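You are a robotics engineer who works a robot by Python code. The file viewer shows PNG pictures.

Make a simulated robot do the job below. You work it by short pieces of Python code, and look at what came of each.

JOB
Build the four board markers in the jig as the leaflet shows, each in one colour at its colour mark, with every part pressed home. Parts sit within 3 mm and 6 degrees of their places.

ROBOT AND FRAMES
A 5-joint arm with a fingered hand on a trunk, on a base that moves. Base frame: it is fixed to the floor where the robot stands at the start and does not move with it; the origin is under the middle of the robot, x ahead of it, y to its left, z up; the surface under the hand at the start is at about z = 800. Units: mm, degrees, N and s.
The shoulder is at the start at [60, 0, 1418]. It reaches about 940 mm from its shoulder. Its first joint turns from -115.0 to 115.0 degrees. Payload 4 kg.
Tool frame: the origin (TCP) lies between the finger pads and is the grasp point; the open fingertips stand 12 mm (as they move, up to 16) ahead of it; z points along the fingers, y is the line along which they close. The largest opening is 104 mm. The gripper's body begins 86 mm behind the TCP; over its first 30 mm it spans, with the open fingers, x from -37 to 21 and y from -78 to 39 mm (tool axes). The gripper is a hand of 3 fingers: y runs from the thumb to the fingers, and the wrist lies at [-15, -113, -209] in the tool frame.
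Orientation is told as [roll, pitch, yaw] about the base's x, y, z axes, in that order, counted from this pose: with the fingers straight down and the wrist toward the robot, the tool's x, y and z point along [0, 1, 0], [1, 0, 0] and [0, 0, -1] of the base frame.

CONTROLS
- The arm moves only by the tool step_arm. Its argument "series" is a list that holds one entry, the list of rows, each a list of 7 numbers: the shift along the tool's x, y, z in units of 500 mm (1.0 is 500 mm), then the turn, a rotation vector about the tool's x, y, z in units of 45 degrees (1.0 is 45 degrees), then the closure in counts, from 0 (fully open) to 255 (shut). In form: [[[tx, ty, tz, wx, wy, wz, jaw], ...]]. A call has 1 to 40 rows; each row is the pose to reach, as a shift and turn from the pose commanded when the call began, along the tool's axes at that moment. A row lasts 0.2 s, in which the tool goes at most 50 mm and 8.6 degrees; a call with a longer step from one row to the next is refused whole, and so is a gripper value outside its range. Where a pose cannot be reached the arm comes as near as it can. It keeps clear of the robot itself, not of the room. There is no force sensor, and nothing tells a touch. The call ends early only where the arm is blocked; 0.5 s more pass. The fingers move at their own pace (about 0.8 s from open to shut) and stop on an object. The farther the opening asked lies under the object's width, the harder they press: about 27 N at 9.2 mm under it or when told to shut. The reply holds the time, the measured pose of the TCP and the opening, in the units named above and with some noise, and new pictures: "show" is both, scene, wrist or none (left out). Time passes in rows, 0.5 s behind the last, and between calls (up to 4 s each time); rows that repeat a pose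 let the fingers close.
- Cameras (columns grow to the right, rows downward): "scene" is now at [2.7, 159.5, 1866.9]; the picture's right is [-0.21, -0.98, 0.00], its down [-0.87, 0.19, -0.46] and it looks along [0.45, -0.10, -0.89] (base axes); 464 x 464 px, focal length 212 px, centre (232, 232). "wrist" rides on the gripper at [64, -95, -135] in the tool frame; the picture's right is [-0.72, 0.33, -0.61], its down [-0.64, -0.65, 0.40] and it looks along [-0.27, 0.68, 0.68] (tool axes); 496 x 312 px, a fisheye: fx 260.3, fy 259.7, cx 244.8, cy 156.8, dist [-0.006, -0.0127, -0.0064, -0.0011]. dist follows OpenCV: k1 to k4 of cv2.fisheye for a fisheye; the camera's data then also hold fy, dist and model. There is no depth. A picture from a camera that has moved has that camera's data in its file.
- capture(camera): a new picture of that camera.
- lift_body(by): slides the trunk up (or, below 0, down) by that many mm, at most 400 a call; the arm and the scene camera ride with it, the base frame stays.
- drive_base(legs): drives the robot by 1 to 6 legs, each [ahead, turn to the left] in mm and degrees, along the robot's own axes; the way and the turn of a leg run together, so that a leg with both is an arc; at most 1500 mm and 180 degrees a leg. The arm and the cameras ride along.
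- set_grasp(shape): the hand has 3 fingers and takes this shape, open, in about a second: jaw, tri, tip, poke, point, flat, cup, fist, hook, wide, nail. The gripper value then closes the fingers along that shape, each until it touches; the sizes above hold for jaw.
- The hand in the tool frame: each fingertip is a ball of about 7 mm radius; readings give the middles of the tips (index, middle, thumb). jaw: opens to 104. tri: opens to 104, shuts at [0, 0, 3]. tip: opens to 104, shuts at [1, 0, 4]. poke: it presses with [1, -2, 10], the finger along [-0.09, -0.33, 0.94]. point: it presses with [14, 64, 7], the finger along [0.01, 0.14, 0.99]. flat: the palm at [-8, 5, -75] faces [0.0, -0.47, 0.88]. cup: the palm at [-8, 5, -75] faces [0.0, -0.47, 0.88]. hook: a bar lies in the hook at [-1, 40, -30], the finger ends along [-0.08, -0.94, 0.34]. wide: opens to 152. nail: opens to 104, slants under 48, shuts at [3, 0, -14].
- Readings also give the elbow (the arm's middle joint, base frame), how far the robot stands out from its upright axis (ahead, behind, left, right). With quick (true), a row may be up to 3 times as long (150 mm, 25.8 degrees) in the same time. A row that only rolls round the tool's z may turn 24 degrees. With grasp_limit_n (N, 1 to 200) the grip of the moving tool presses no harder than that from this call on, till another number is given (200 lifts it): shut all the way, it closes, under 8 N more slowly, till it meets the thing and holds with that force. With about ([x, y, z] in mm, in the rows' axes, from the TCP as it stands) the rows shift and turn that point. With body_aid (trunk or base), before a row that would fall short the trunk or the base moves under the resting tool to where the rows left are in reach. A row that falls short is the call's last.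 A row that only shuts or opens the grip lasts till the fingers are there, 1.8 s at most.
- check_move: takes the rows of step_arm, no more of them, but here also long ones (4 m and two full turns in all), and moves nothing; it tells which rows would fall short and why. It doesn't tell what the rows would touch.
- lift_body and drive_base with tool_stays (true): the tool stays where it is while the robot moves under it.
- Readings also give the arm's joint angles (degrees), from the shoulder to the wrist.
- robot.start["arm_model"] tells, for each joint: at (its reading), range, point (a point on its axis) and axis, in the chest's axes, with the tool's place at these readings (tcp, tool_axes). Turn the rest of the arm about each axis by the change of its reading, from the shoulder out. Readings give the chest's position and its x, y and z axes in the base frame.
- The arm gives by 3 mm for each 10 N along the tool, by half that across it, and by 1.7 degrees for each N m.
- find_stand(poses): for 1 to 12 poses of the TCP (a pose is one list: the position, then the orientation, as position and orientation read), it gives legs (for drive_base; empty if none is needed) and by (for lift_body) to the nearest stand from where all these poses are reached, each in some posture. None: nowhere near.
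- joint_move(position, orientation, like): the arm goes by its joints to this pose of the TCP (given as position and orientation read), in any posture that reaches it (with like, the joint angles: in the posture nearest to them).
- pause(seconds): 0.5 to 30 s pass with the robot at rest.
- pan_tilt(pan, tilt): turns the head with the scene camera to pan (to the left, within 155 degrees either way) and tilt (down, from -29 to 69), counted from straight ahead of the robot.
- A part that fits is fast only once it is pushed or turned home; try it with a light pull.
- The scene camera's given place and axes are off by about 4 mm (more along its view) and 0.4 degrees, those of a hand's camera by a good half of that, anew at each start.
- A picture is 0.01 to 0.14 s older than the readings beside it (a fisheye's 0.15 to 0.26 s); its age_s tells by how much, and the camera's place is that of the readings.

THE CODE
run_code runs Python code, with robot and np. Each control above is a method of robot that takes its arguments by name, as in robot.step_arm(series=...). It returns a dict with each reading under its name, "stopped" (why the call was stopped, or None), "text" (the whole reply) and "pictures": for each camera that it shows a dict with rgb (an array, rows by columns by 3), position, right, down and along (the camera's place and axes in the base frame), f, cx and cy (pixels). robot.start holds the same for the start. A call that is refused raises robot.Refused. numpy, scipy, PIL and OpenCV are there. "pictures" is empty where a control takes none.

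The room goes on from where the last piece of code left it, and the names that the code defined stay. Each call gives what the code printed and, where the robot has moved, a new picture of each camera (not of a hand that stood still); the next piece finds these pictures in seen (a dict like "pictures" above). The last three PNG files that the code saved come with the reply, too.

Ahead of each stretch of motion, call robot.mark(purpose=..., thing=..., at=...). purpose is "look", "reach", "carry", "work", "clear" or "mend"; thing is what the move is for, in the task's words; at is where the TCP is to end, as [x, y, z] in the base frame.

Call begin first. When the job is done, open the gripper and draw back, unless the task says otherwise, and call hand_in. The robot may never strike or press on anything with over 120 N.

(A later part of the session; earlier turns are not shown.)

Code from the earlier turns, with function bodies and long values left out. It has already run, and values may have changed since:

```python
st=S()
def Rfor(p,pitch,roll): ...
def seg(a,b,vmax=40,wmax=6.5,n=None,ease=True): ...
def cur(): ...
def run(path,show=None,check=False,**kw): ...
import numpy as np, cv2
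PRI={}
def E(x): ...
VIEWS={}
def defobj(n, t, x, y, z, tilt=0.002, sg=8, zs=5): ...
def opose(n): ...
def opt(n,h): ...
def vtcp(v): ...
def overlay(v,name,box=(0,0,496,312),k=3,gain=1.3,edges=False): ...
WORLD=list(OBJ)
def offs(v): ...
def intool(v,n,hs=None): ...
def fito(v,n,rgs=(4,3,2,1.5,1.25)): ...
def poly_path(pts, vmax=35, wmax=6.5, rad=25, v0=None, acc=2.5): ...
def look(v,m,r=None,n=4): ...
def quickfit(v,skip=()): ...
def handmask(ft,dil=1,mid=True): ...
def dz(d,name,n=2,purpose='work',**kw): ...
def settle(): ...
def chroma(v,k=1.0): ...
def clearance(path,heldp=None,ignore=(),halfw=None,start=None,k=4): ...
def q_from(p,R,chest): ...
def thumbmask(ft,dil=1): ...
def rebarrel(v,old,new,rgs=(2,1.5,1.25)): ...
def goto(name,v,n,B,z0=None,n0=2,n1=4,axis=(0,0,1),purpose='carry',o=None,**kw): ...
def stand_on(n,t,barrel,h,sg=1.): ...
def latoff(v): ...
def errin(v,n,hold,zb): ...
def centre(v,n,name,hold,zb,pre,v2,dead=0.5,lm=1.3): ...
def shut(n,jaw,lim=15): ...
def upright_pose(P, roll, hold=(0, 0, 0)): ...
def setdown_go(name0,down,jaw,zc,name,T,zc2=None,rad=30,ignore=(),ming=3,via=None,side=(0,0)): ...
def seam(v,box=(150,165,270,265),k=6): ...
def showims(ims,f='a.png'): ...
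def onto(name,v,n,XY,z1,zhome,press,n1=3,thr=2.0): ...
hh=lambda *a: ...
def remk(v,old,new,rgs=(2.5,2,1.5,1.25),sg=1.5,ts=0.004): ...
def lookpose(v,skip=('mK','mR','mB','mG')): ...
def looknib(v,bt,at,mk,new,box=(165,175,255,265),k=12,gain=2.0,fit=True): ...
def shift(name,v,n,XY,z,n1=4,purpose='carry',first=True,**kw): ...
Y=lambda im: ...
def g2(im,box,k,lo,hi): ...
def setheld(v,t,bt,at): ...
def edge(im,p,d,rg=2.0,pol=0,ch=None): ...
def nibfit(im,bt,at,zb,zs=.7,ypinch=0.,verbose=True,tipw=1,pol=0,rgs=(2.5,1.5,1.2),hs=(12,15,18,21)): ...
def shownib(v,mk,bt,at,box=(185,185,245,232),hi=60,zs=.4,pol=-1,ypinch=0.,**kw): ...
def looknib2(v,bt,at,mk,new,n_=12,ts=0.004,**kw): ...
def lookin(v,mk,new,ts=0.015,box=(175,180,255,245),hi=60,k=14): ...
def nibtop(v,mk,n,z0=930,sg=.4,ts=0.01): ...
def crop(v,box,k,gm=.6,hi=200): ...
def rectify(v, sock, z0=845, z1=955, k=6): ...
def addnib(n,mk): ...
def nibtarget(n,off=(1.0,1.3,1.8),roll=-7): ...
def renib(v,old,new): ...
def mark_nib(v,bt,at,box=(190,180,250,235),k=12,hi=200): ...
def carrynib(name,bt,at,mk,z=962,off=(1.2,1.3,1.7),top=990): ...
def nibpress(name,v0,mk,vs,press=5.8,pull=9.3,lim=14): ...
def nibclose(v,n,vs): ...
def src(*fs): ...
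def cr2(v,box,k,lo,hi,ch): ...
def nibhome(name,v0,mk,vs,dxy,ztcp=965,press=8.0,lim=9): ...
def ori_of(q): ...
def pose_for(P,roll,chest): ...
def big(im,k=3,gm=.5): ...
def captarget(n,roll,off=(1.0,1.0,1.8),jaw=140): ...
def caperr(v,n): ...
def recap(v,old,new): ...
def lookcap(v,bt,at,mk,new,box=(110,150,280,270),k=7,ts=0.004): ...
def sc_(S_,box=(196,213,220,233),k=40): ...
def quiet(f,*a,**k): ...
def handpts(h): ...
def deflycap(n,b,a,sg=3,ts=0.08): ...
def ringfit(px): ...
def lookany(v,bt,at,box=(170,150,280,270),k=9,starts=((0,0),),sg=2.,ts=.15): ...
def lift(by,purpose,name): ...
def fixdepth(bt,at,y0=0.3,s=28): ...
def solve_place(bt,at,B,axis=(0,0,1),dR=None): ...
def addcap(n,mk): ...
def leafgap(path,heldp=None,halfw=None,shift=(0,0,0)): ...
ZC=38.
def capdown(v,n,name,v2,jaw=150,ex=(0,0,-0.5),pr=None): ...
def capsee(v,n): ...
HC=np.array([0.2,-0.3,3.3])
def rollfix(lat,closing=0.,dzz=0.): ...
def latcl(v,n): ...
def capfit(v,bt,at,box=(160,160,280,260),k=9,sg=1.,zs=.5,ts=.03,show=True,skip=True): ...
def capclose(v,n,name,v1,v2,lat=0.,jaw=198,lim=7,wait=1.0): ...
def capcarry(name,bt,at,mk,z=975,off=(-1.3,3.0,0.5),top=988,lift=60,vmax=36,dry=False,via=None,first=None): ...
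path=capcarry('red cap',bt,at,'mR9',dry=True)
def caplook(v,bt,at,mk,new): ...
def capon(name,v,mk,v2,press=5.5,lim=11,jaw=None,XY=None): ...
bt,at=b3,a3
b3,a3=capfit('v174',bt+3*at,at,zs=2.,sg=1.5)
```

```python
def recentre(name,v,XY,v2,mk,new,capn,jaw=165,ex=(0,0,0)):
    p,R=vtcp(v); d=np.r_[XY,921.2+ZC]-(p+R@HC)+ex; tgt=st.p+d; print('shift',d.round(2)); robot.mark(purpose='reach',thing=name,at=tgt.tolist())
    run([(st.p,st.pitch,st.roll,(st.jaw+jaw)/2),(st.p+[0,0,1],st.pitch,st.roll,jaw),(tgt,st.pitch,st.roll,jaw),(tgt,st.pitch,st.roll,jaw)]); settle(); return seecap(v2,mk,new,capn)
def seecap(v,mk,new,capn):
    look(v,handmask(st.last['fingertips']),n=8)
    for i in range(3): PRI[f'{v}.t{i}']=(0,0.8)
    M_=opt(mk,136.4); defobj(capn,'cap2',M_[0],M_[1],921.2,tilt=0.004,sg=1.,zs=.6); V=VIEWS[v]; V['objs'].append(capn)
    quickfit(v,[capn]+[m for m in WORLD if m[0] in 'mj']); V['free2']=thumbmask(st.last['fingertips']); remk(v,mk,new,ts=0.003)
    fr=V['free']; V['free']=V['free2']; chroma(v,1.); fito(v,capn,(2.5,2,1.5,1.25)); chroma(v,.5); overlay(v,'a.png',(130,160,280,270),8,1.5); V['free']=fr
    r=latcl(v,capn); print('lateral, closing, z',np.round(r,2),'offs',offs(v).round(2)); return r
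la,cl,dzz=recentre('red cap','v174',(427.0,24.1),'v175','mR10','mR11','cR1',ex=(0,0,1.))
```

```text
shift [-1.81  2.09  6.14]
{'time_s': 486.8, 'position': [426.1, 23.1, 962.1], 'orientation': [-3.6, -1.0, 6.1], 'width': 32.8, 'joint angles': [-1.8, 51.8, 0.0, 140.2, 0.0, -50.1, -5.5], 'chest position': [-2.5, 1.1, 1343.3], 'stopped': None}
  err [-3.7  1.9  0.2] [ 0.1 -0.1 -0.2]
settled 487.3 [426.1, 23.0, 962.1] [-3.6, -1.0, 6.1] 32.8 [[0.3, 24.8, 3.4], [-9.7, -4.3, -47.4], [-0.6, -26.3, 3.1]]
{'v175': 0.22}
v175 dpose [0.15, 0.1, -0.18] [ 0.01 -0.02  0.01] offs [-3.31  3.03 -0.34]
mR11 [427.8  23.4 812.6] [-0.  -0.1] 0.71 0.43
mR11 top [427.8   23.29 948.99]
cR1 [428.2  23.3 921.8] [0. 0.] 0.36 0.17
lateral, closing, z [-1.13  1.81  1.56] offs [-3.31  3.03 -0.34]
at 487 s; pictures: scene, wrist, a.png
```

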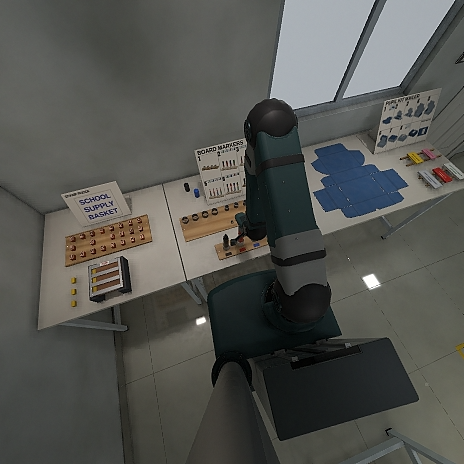

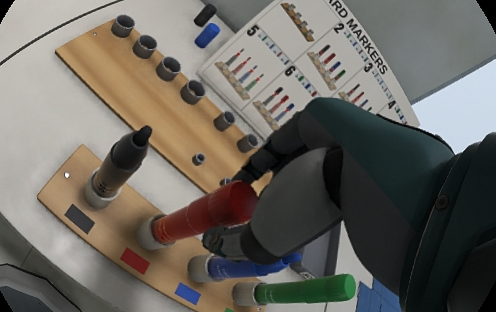

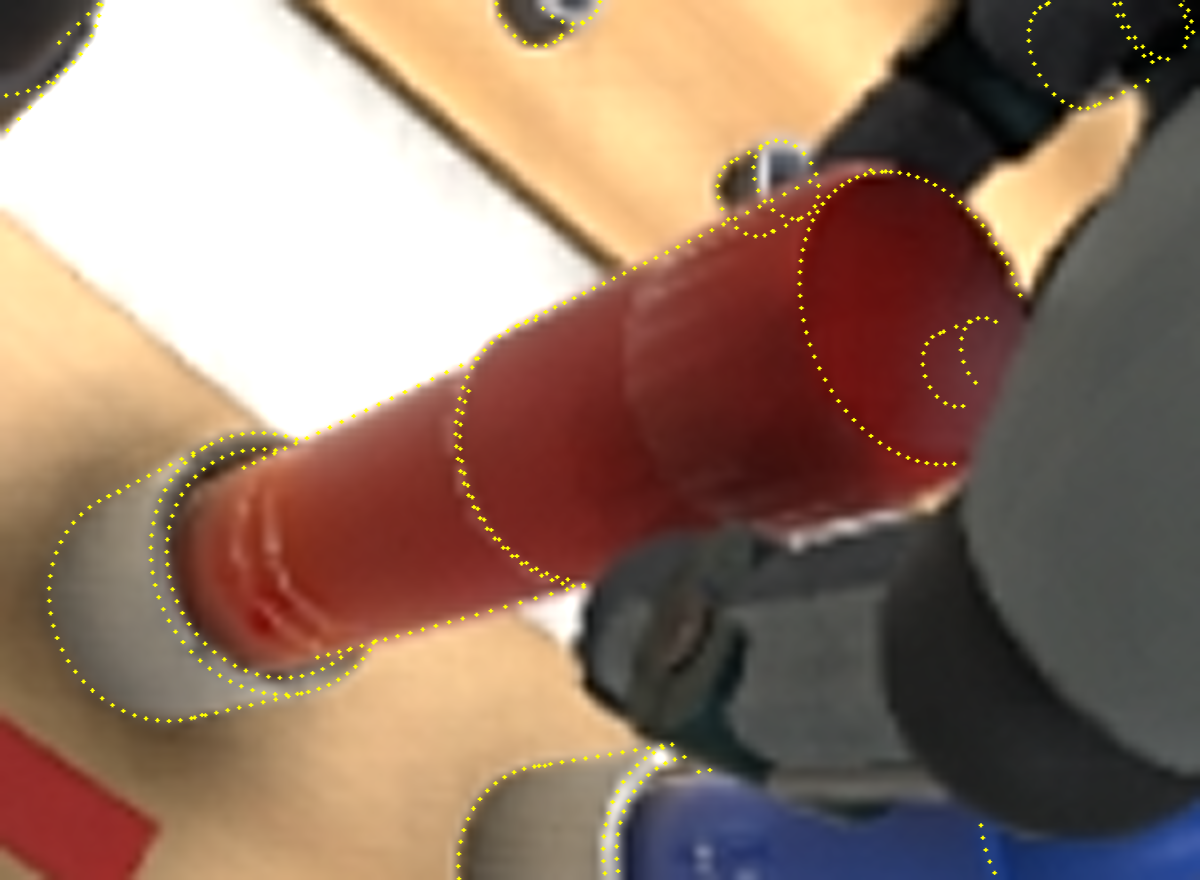

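```python
def cappress(name,v0,mk,capn,vs,adj,press=6.5,pull=9.5,lim=18,jaw=211):
    bt,at=intool(v0,capn); p1=st.p+adj; robot.mark(purpose='work',thing=name,at=(p1-[0,0,press]).tolist())
    run([(p1,st.pitch,st.roll,j) for j in (180,198,jaw)],grasp_limit_n=lim); e0=st.last['position'][2]-st.p[2]
    r=run(seg(cur(),(p1-[0,0,press],st.pitch,st.roll,jaw),n=3)); print('give',r['position'][2]-st.p[2]-e0,r['fingertips'])
    b,a=capfit(vs[0],bt+3*at,at,zs=2.,sg=1.5,show=False); print('tcp',vtcp(vs[0])[0].round(1),offs(vs[0]).round(1))
    dz(pull,name,n=3); b,a=capfit(vs[1],b,a,zs=2.,sg=1.5); print('tcp',vtcp(vs[1])[0].round(1))
    showims([rectify(v,mk,k=7) for v in (v0,*vs)],'b.png'); return b,a
b3,a3=cappress('red cap','v175','mR11','cR1',('v176','v177'),np.array([1.9,0,1.5]))
```

```text
cR1 in tool: axis at z=0 [-1.12  1.57] base [ 1.18  0.84 39.77] tilt [-3.3   1.04]
{'time_s': 488.5, 'position': [429.0, 24.7, 962.0], 'orientation': [-3.6, -1.0, 6.2], 'width': 25.3, 'joint angles': [-1.8, 51.6, 0.0, 139.9, 0.0, -49.6, -5.4], 'chest position': [-2.5, 0.9, 1343.3], 'stopped': None}
  err [-2.7  3.5 -1.4] [ 0.1 -0.1 -0. ]
{'time_s': 489.4, 'position': [430.0, 24.0, 958.9], 'orientation': [-3.4, -1.2, 6.3], 'width': 24.6, 'joint angles': [-1.8, 52.4, 0.0, 139.3, 0.0, -49.9, -5.5], 'chest position': [-3.1, 0.9, 1343.4], 'stopped': None}
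  err [-1.7  2.8  2. ] [ 0.3 -0.3  0.1]
give 3.3999999999999773 [[1.4, 17.8, 2.8], [-8.7, -3.0, -57.3], [0.1, -19.2, 1.7]]
{'v176': 0.22}
v176 dpose [-1.15, 0.21, 1.15] [-0.04 -0.02 -0.01] offs [-2.99  3.51  3.2 ]
52.4 [428.3  23.9 923.1] [-0.2  0.7]
Hv176 [429.1  23.5 921.4] [0.2 0.6] 0.43 0.21
HELD at height 35.4 lateral -0.88 closing 0.64 bt [ 0.98 -0.55 38.72] at [-0.047  0.025 -0.999] world [429.1  23.5 921.4] [0.2 0.6]
tcp [428.7  24.7 960.1] [-3.   3.5  3.2]
{'time_s': 490.3, 'position': [430.2, 23.9, 963.5], 'orientation': [-3.3, -1.1, 6.3], 'width': 24.4, 'joint angles': [-1.8, 51.2, 0.0, 139.9, 0.0, -49.2, -5.5], 'chest position': [-2.6, 0.9, 1343.2], 'stopped': None}
  err [-1.5  2.7 -2.9] [ 0.4 -0.2  0.1]
[[1.0, 18.4, 3.6], [-8.7, -3.0, -57.3], [0.1, -19.2, 1.7]]
{'v177': 0.25}
v177 dpose [-0.45, -0.43, -1.71] [-0.03  0.02 -0.04] offs [-2.13  3.   -4.05]
62.2 [429.6  23.3 922.5] [0.9 0.5]
Hv177 [429.6  23.2 922.5] [0.9 0.5] 0.43 0.23
HELD at height 36.5 lateral -0.76 closing 0.75 bt [ 1.28 -0.78 39.79] at [-0.051  0.033 -0.998] world [429.6  23.2 922.5] [0.9 0.5]
tcp [429.6  24.2 962.3]
at 490 s; pictures: scene, wrist, a.png, b.png
```

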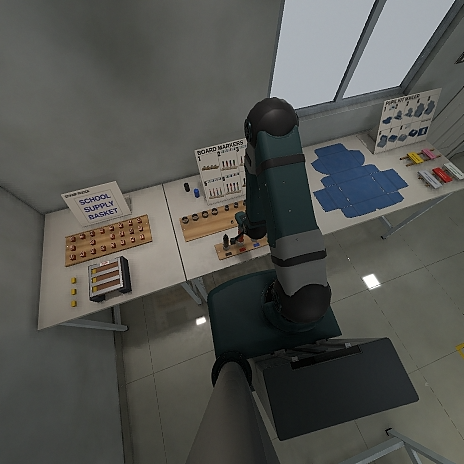

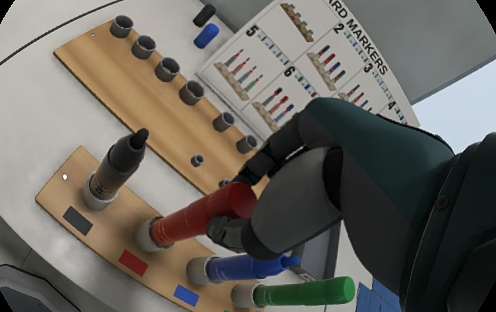

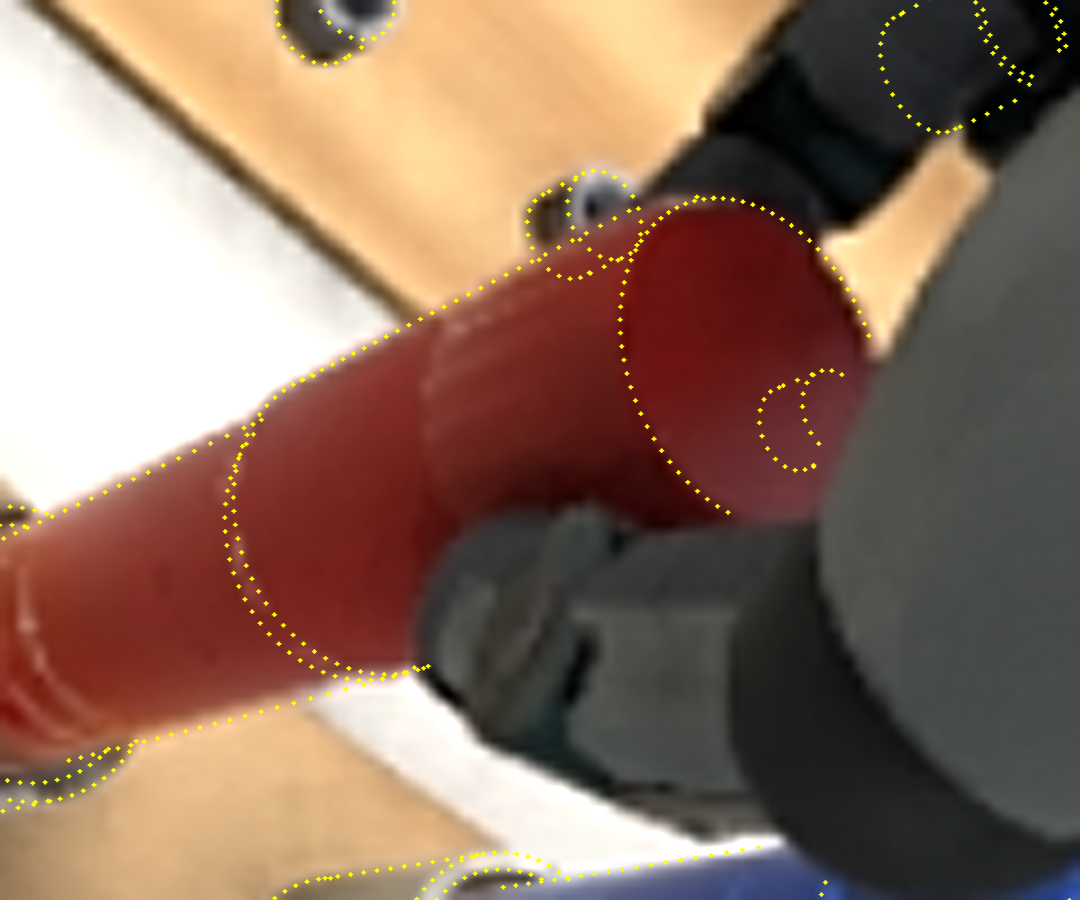

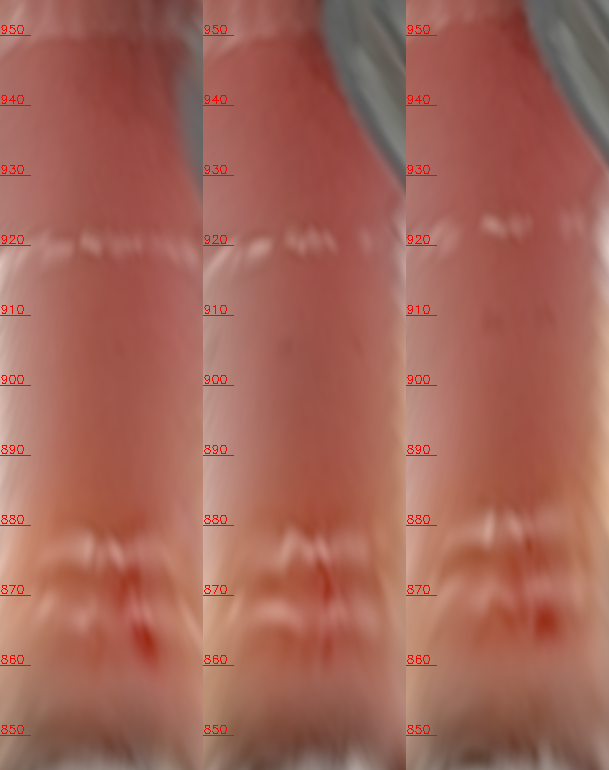

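```python
settle(); b3,a3=capfit('v178',b3,a3,zs=1.,sg=1.); print(vtcp('v178')[0],offs('v178')); showims([rectify(v,'mR11',k=7) for v in ('v175','v176','v177','v178')],'b.png')
```

```text
settled 490.8 [430.2, 24.0, 963.4] [-3.3, -1.1, 6.3] 24.4 [[1.0, 18.4, 3.6], [-8.7, -3.0, -57.3], [0.1, -19.2, 1.7]]
{'v178': 0.21}
v178 dpose [-0.51, -0.25, 0.18] [-0.06 -0.03 -0.04] offs [-2.17  3.22 -2.2 ]
62.9 [429.6  23.5 924.4] [0.9 0.6]
Hv178 [429.7  23.4 924.3] [0.8 0.6] 0.37 0.2
HELD at height 36.6 lateral -0.80 closing 0.80 bt [ 1.23 -0.74 39.87] at [-0.05   0.034 -0.998] world [429.7  23.4 924.3] [0.8 0.6]
[429.55758639  24.45809629 964.18850549] [-2.16743484  3.21726368 -2.20468295]
at 491 s; pictures: scene, wrist, a.png, b.png
```

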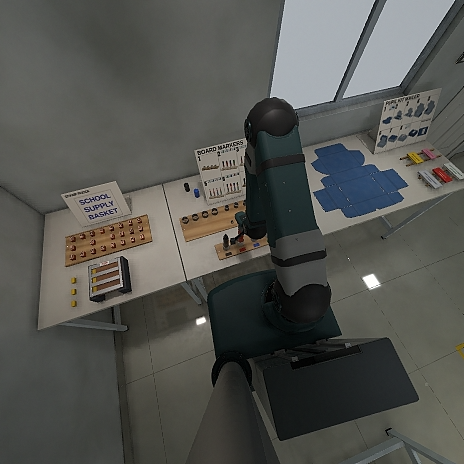

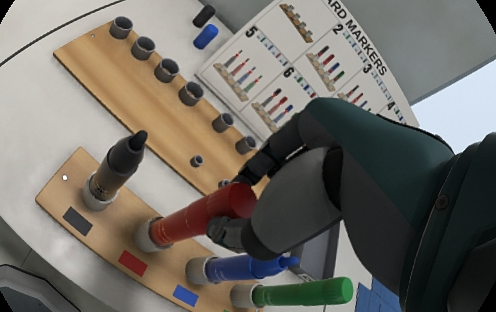

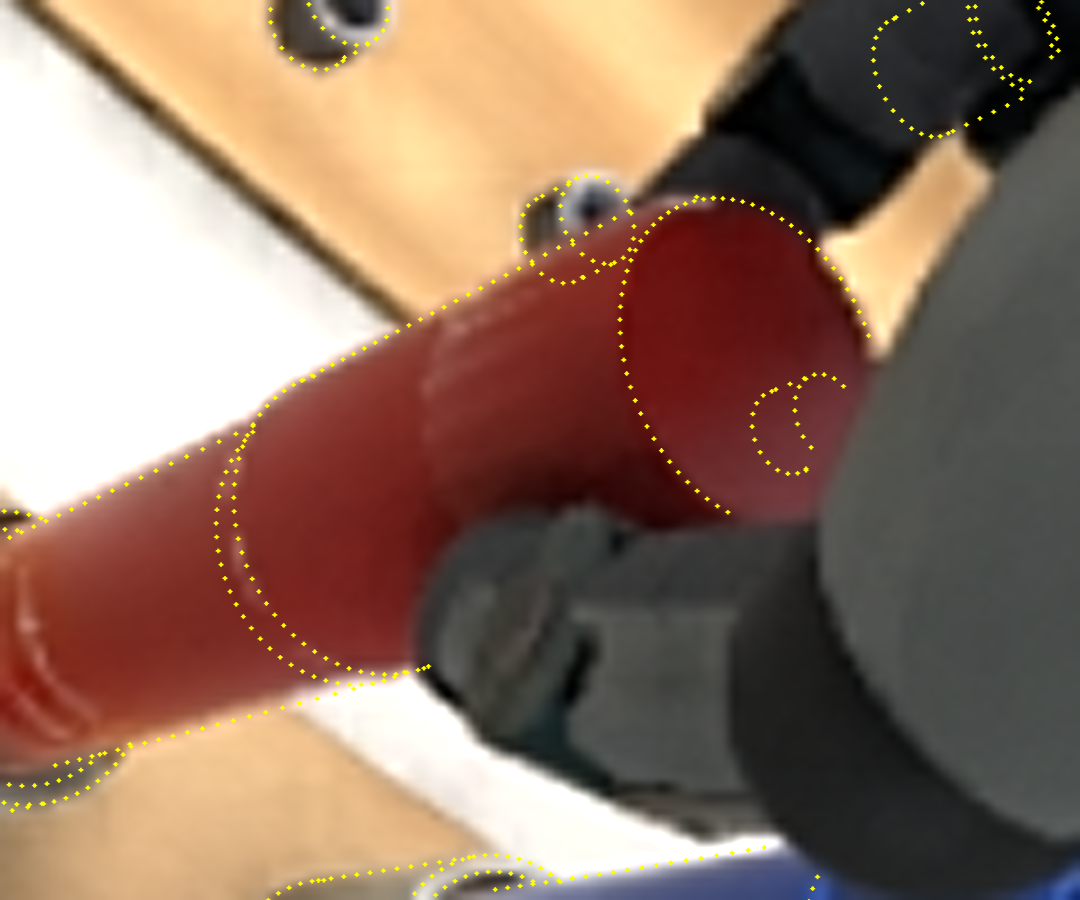

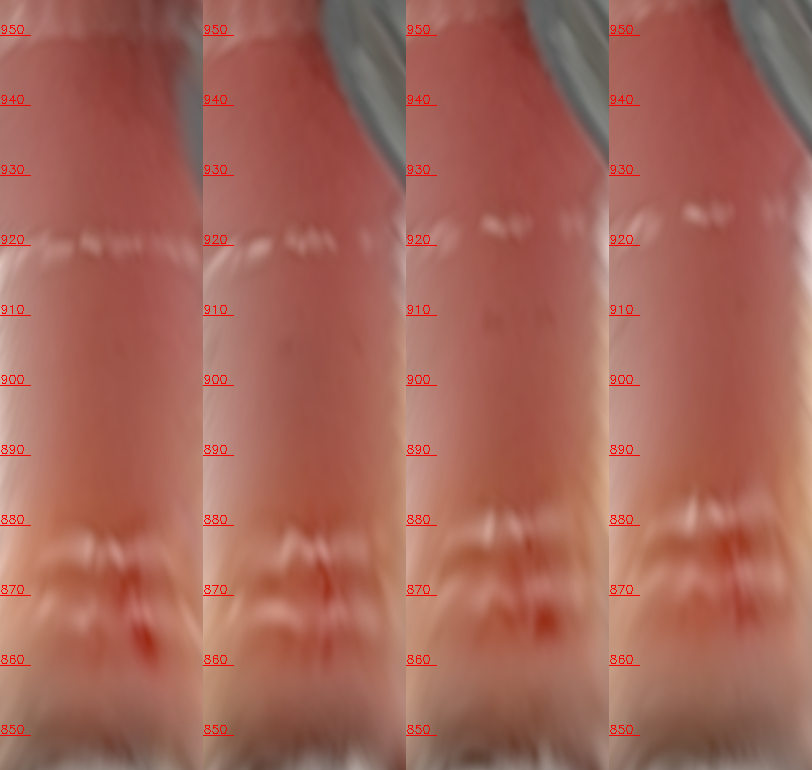

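```python
HC=np.array([-0.6,-0.3,3.3])
def gonext(name0,mk,capn,name,n,roll,via,hover=30,off=(-2.2,4.6,-0.6),down=4.8,side=(-1.6,0),dry=False,zc=1003,T=None):
    p0=st.p+[side[0],side[1],-down]; j=st.jaw
    T=T or captarget(n,roll,off=off,jaw=138); H_=(T[0]+[0,0,hover],)+T[1:]
    rel=[(p0,st.pitch,st.roll,190),(p0+[0,0,1],st.pitch,st.roll,160)]
    pts=[rel[-1],(np.r_[p0[:2],zc],st.pitch,st.roll,150),(np.array(via,float),T[1],T[2],138),(H_[0]+[-6,4,34],)+T[1:],H_]
    path=poly_path(pts,vmax=42,rad=[16,80,25],acc=3.5)
    if capn not in WORLD: addcap(capn,mk)
    ap=[(x[0]+off,)+x[1:] for x in path+[T]]; g=clearance(ap[3:],start=ap[2],k=5,ignore=(n,)); gl=leafgap(ap); Q=np.array([Rfor(*x[:3])[1] for x in path+[T]]); print(len(path),T,'q4',Q[:,3].min().round(),Q[:,3].max().round())
    if dry: return path
    assert g>6 and gl>10
    robot.mark(purpose='work',thing=name0,at=p0.tolist()); run(seg(cur(),(p0,st.pitch,st.roll,j),n=2))
    robot.mark(purpose='clear',thing=name0,at=np.r_[p0[:2],zc].tolist()); run(rel)
    robot.mark(purpose='reach',thing=name,at=T[0].tolist()); return run(path)
for roll in (-22,-28,-34): path=gonext('red cap','mR11','jpR','blue cap','qB',roll,(660,190,975),dry=True)
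```

```text
gaps [('qK', 10.9, 'hand1', [779.0, 200.0, 842.0]), ('jpR', 15.4, 'hand7', [460.0, 50.0, 998.0]), ('jnR2', 25.4, 'hand7', [460.0, 50.0, 998.0]), ('mR11', 39.4, 'hand7', [460.0, 50.0, 998.0]), ('jnK3', 49.2, 'hand7', [476.0, 61.0, 997.0])]
leaflet gap (18.8, [0.0, -37.858823529411765, -15.0, 9.5], [779.0, 200.0, 872.0])
15 (array([781.12592326, 194.97136314, 842.11742088]), np.float64(140.90333203870276), -22, 138) q4 26.0 143.0
gaps [('qK', 11.0, 'hand1', [779.0, 200.0, 841.0]), ('jpR', 15.3, 'hand7', [460.0, 49.0, 998.0]), ('jnR2', 25.2, 'hand7', [460.0, 49.0, 998.0]), ('mR11', 39.3, 'hand7', [460.0, 49.0, 998.0]), ('jnK3', 49.7, 'hand7', [476.0, 61.0, 997.0])]
leaflet gap (16.8, [0.0, -37.858823529411765, -15.0, 9.5], [779.0, 200.0, 871.0])
15 (array([780.88386888, 195.09412949, 842.01279649]), np.float64(139.52671416822173), -28, 138) q4 30.0 143.0
gaps [('qK', 12.2, 'hand1', [778.0, 200.0, 841.0]), ('jpR', 15.2, 'hand7', [454.0, 45.0, 999.0]), ('jnR2', 23.9, 'hand7', [454.0, 45.0, 999.0]), ('mR11', 39.4, 'hand7', [454.0, 45.0, 999.0]), ('jnK3', 50.4, 'hand7', [482.0, 66.0, 996.0])]
leaflet gap (14.8, [0.0, -37.858823529411765, -15.0, 9.5], [778.0, 200.0, 871.0])
16 (array([780.61732268, 195.189636  , 841.88470164]), np.float64(137.7372442549446), -34, 138) q4 34.0 142.0
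at 491 s; pictures: none, as the robot has not moved
```

```python
gonext('red cap','mR11','jpR','blue cap','qB',-26,(660,190,975),hover=32); d=capsee('v179','qB'); overlay('v179','b.png')
```

```text
gaps [('qK', 10.8, 'hand1', [779.0, 200.0, 841.0]), ('jpR', 15.3, 'hand7', [460.0, 49.0, 998.0]), ('jnR2', 25.3, 'hand7', [460.0, 49.0, 998.0]), ('mR11', 39.4, 'hand7', [460.0, 49.0, 998.0]), ('jnK3', 49.5, 'hand7', [476.0, 61.0, 997.0])]
leaflet gap (17.6, [0.0, -37.858823529411765, -15.0, 9.5], [779.0, 200.0, 873.0])
15 (array([780.96744992, 195.05616258, 842.05006305]), np.float64(140.02903472341532), -26, 138) q4 29.0 143.0
{'time_s': 491.6, 'position': [426.8, 24.0, 960.3], 'orientation': [-3.3, -1.1, 6.4], 'width': 24.4, 'joint angles': [-1.8, 52.1, 0.0, 139.8, 0.0, -50.0, -5.5], 'chest position': [-2.8, 0.9, 1343.3], 'stopped': None}
  err [-3.3  2.8 -1.3] [ 0.4 -0.1  0.2]
{'time_s': 492.5, 'position': [426.9, 24.0, 960.2], 'orientation': [-3.3, -1.1, 6.4], 'width': 38.3, 'joint angles': [-1.8, 52.0, 0.0, 139.8, 0.0, -50.0, -5.5], 'chest position': [-2.5, 0.9, 1343.2], 'stopped': None}
  err [-3.2  2.8 -2.4] [ 0.4 -0.1  0.2]
{'time_s': 495.9, 'position': [778.0, 200.3, 874.5], 'orientation': [-16.3, 0.0, 36.1], 'width': 48.0, 'joint angles': [-15.6, 92.8, 0.0, 39.4, 0.0, 7.8, -25.8], 'chest position': [-2.5, 0.9, 1343.3], 'stopped': None}
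  err [-3.   5.2  0.4] [0.  0.  0.3]
settled 496.4 [778.1, 200.3, 874.6] [-16.3, -0.1, 36.1] 48.0 [[-0.1, 29.5, 4.2], [-9.3, -4.5, -47.4], [0.8, -31.1, 1.9]]
{'v179': 0.18}
v179 dpose [0.11, 0.56, 0.8] [ 0.02 -0.03 -0.09] offs [-3.69  6.17  1.12]
err world [  1.49  -1.58 -33.71] lateral -2.15 closing 0.28
at 496 s; pictures: scene, wrist, a.png, b.png
```

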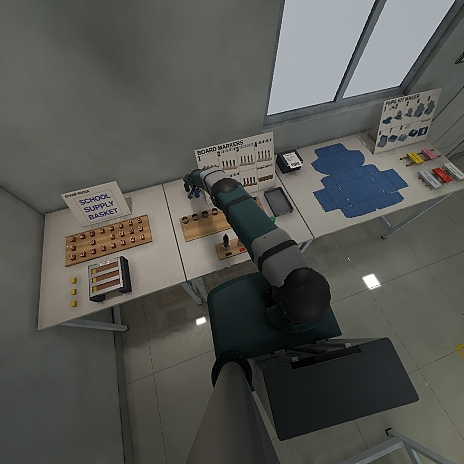

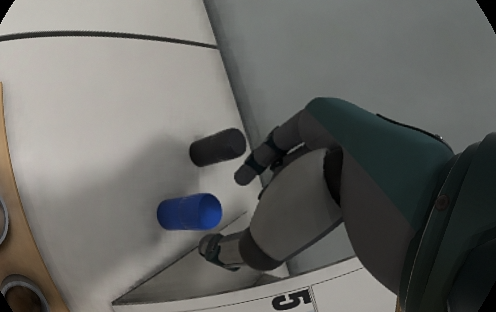

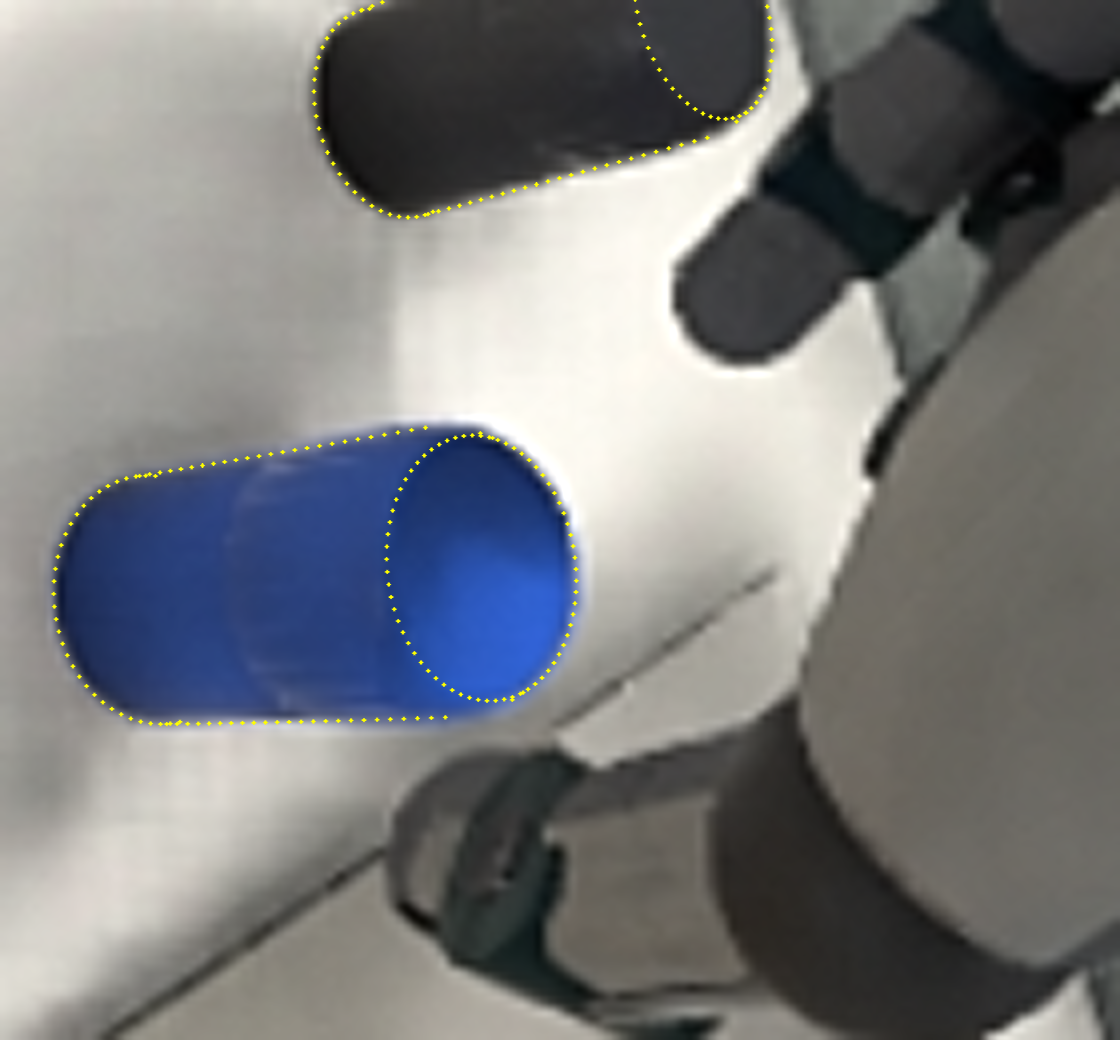

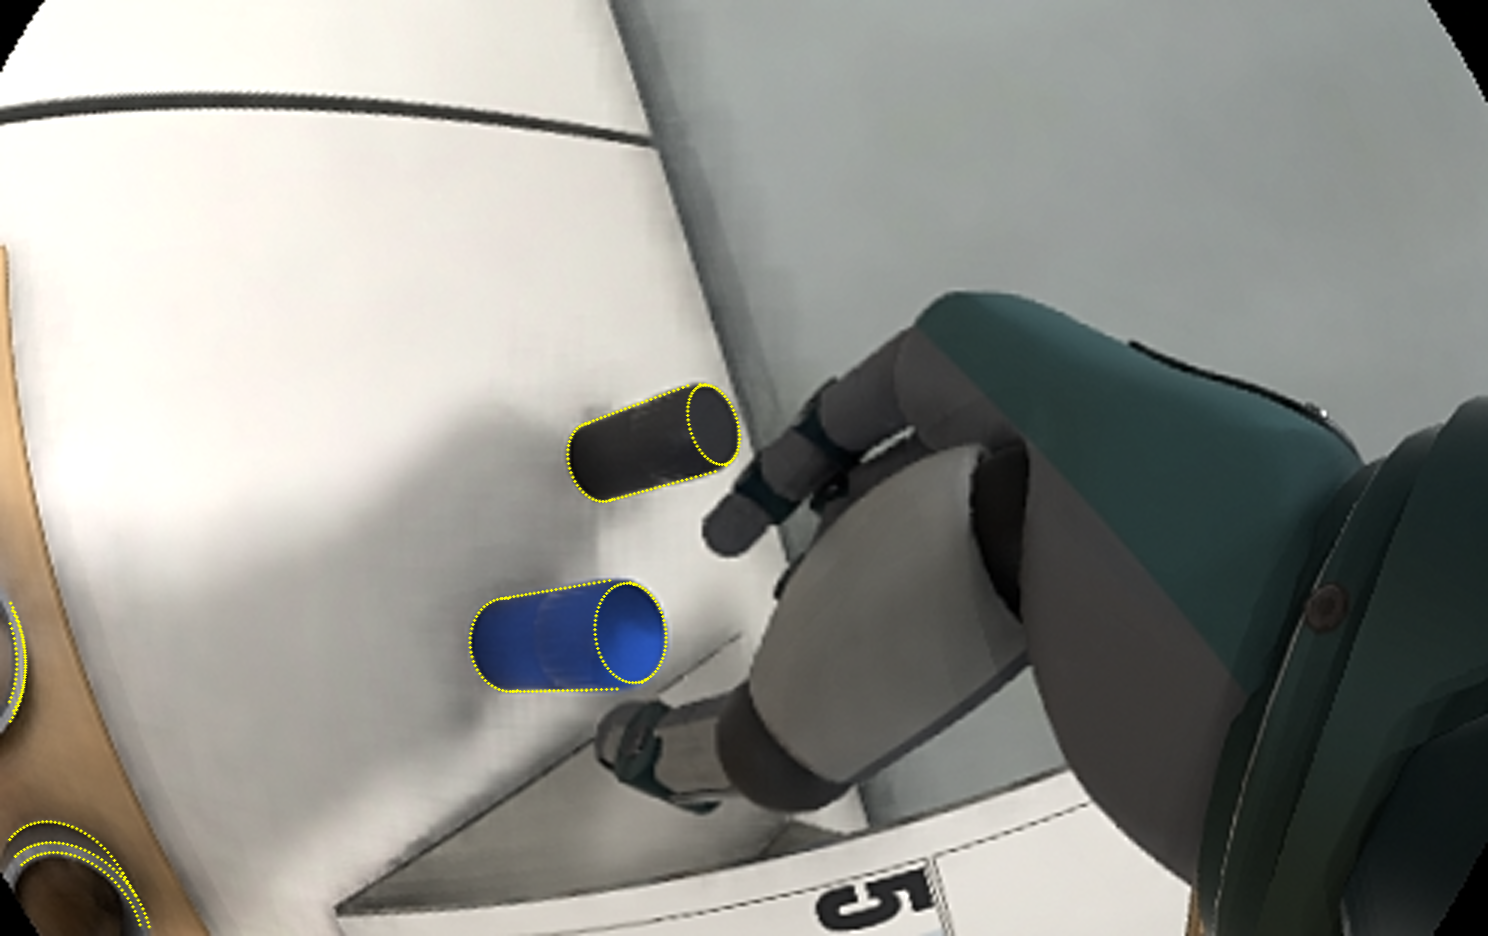

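```python
def capdown(v,n,name,v2,jaw=160,ex=(0,0,-0.5)):
    d=caperr(v,n); tgt=st.p+d+ex; path=seg(cur(),(tgt,st.pitch,st.roll,jaw),n=5); off=offs(v); ap=[(x[0]+off,)+x[1:] for x in path]; clearance(ap,k=3,start=ap[0]); leafgap(ap)
    robot.mark(purpose='reach',thing=name,at=tgt.tolist()); run(path); return capsee(v2,n)
d=capdown('v179','qB','blue cap','v180',ex=(-0.3,0.4,1.2))
```

```text
err world [  1.49  -1.58 -33.71] lateral -2.15 closing 0.28
gaps [('qB', 4.7, 'hand7', [778.0, 200.0, 844.0]), ('qK', 15.5, 'hand1', [778.0, 200.0, 843.0]), ('hbK', 93.8, 'hand8', [778.0, 200.0, 843.0])]
leaflet gap (19.3, [0.0, -37.392250980392156, -15.0, 9.5], [777.0, 201.0, 872.0])
{'time_s': 497.7, 'position': [778.9, 197.0, 842.0], 'orientation': [-16.4, 0.0, 35.8], 'width': 40.5, 'joint angles': [-15.3, 101.5, 0.0, 27.1, 0.0, 11.4, -26.0], 'chest position': [-2.4, 1.0, 1343.3], 'stopped': None}
  err [-3.3  3.1  0.5] [-0.  -0.   0.1]
settled 498.2 [778.8, 197.2, 841.9] [-16.4, -0.1, 35.8] 40.6 [[0.3, 26.0, 3.4], [-9.3, -4.5, -47.4], [0.6, -26.4, 1.9]]
{'v180': 0.17}
v180 dpose [-0.06, 0.77, 0.35] [ 0.02 -0.06 -0.07] offs [-3.55  4.    0.73]
err world [ 0.16  1.78 -0.82] lateral 1.35 closing 1.17
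at 498 s; pictures: scene, wrist, a.png
```

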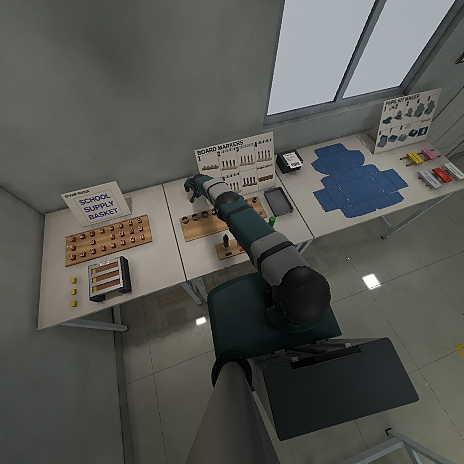

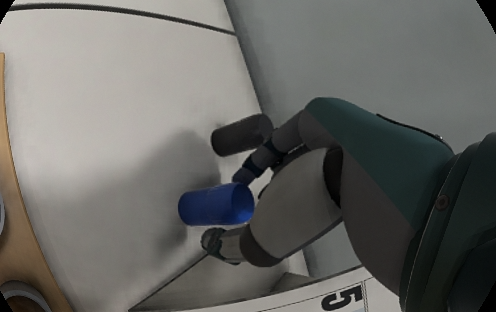

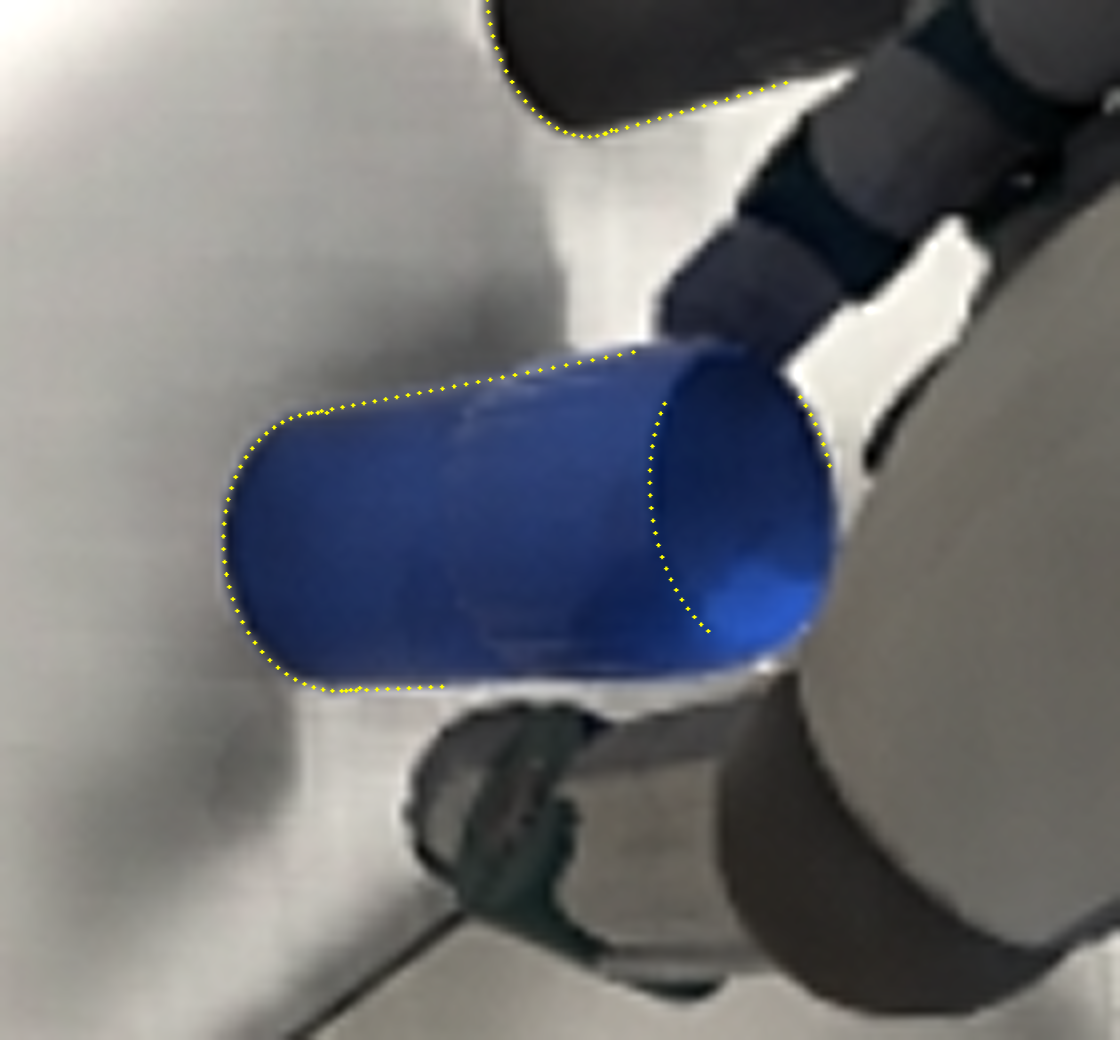

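```python
la,cl,dzz=latcl('v180','qB'); X=rollfix(la,closing=0.3)
robot.mark(purpose='reach',thing='blue cap',at=X[0].tolist()); run([X+(170,)]*2); d=capsee('v181','qB')
```

```text
roll step 2.02 moves [-0.44  1.34 -0.06]
{'time_s': 499.1, 'position': [777.5, 197.8, 840.7], 'orientation': [-15.3, -0.5, 34.5], 'width': 32.0, 'joint angles': [-15.4, 102.1, 0.0, 26.0, 0.0, 11.8, -24.1], 'chest position': [-2.5, 1.0, 1343.3], 'stopped': None}
  err [-4.5  2.5 -0.8] [-0.1 -0.1  0.4]
settled 499.6 [777.5, 197.8, 840.8] [-15.3, -0.5, 34.5] 33.5 [[-0.3, 24.6, 4.0], [-9.3, -4.5, -47.4], [0.5, -26.2, 2.7]]
{'v181': 0.25}
v181 dpose [0.17, 0.67, 0.16] [ 0.05 -0.12 -0.11] offs [-3.17  4.47 -0.14]
err world [-0.03 -0.21  0.12] lateral -0.15 closing -0.15
at 500 s; pictures: scene, wrist, a.png
```

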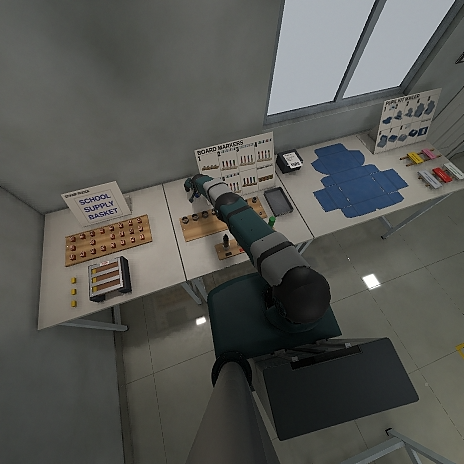

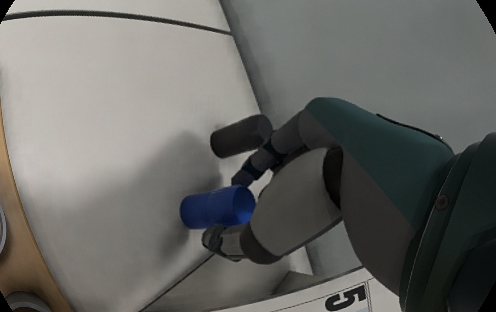

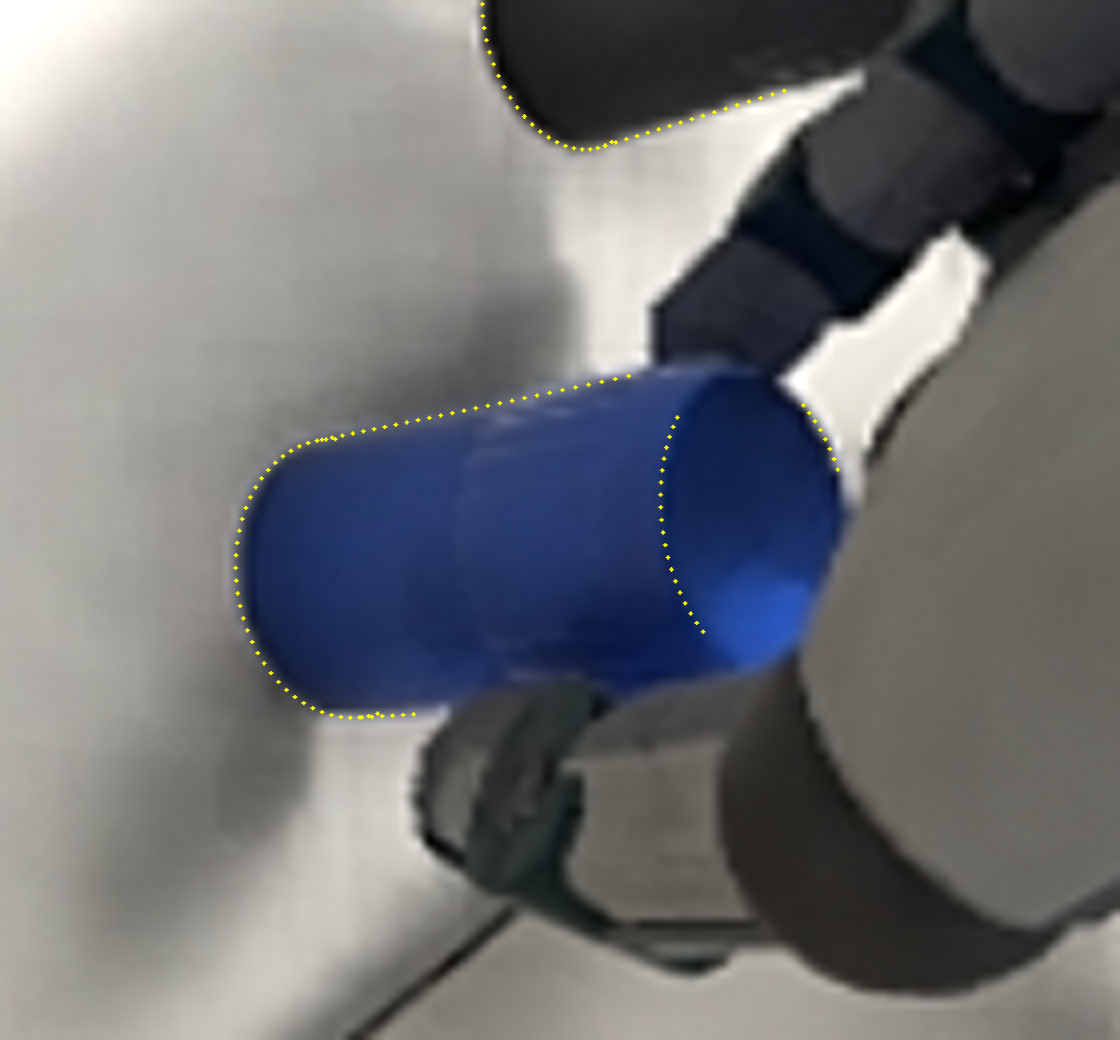

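```python
bt,at=capclose('v181','qB','blue cap','v182','v183',wait=0.8)
path=capcarry('blue cap',bt,at,'mB5',dry=True,first=np.array([-8,8,55.]),via=(665,185,955),off=(-2.0,3.0,-0.8))
```

```text
qB in tool: axis at z=0 [-1.65 -0.41] base [ 9.17 -0.85 39.9 ] tilt [-15.     0.61]
{'time_s': 501.1, 'position': [777.5, 197.8, 840.8], 'orientation': [-15.3, -0.5, 34.5], 'width': 23.8, 'joint angles': [-15.4, 102.1, 0.0, 26.0, 0.0, 11.8, -24.1], 'chest position': [-2.5, 1.0, 1343.3], 'stopped': None}
  err [-4.5  2.5 -0.7] [-0.1 -0.1  0.4]
settled 501.6 [777.6, 197.8, 840.8] [-15.3, -0.5, 34.5] 25.2 [[-0.6, 18.5, 4.2], [-8.6, -2.8, -55.2], [-0.1, -19.7, 2.8]]
{'v182': 0.19}
v182 dpose [0.19, 0.73, 0.55] [-0.01 -0.05 -0.11] offs [-3.04  4.54  0.26]
72.1 [780.  197.7 800.7] [-0.2  0.4]
Hv182 [780.  197.7 800.7] [-0.2  0.4] 0.3 0.12
HELD at height 38.1 lateral -0.65 closing -0.09 bt [ 8.46 -0.76 40.29] at [-0.254  0.01  -0.967] world [780.  197.7 800.7] [-0.2  0.4]
[[-0.6, 18.5, 4.2], [-9.4, -3.9, -53.7], [-0.1, -19.7, 2.8]] 26.3
{'v183': 0.18}
v183 dpose [0.25, 0.76, 0.64] [-0.01 -0.05 -0.11] offs [-2.99  4.56  0.34]
71.6 [779.6 197.9 800.6] [0.2 0.3]
Hv183 [779.6 197.9 800.6] [0.2 0.3] 0.3 0.12
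HELD at height 38.2 lateral -0.48 closing -0.18 bt [ 8.9  -1.07 40.34] at [-0.26   0.015 -0.965] world [779.6 197.9 800.6] [0.2 0.3]
gaps [('jnB2', 9.9, 'part', [438.0, -52.0, 1017.0]), ('qK', 25.1, 'hand1', [780.0, 197.0, 852.0]), ('mB5', 26.8, 'part', [438.0, -52.0, 1017.0]), ('jpG', 42.7, 'part', [438.0, -52.0, 1017.0])]
leaflet gap (21.2, [-8.0, -15.0, -100.0, 30.0], [781.0, 196.0, 846.0])
19 [ 438.5  -51.9 1017.1] 139.6 -23.7 q4 range 29.7 144.4
at 502 s; pictures: scene, wrist, a.png, b.png
```

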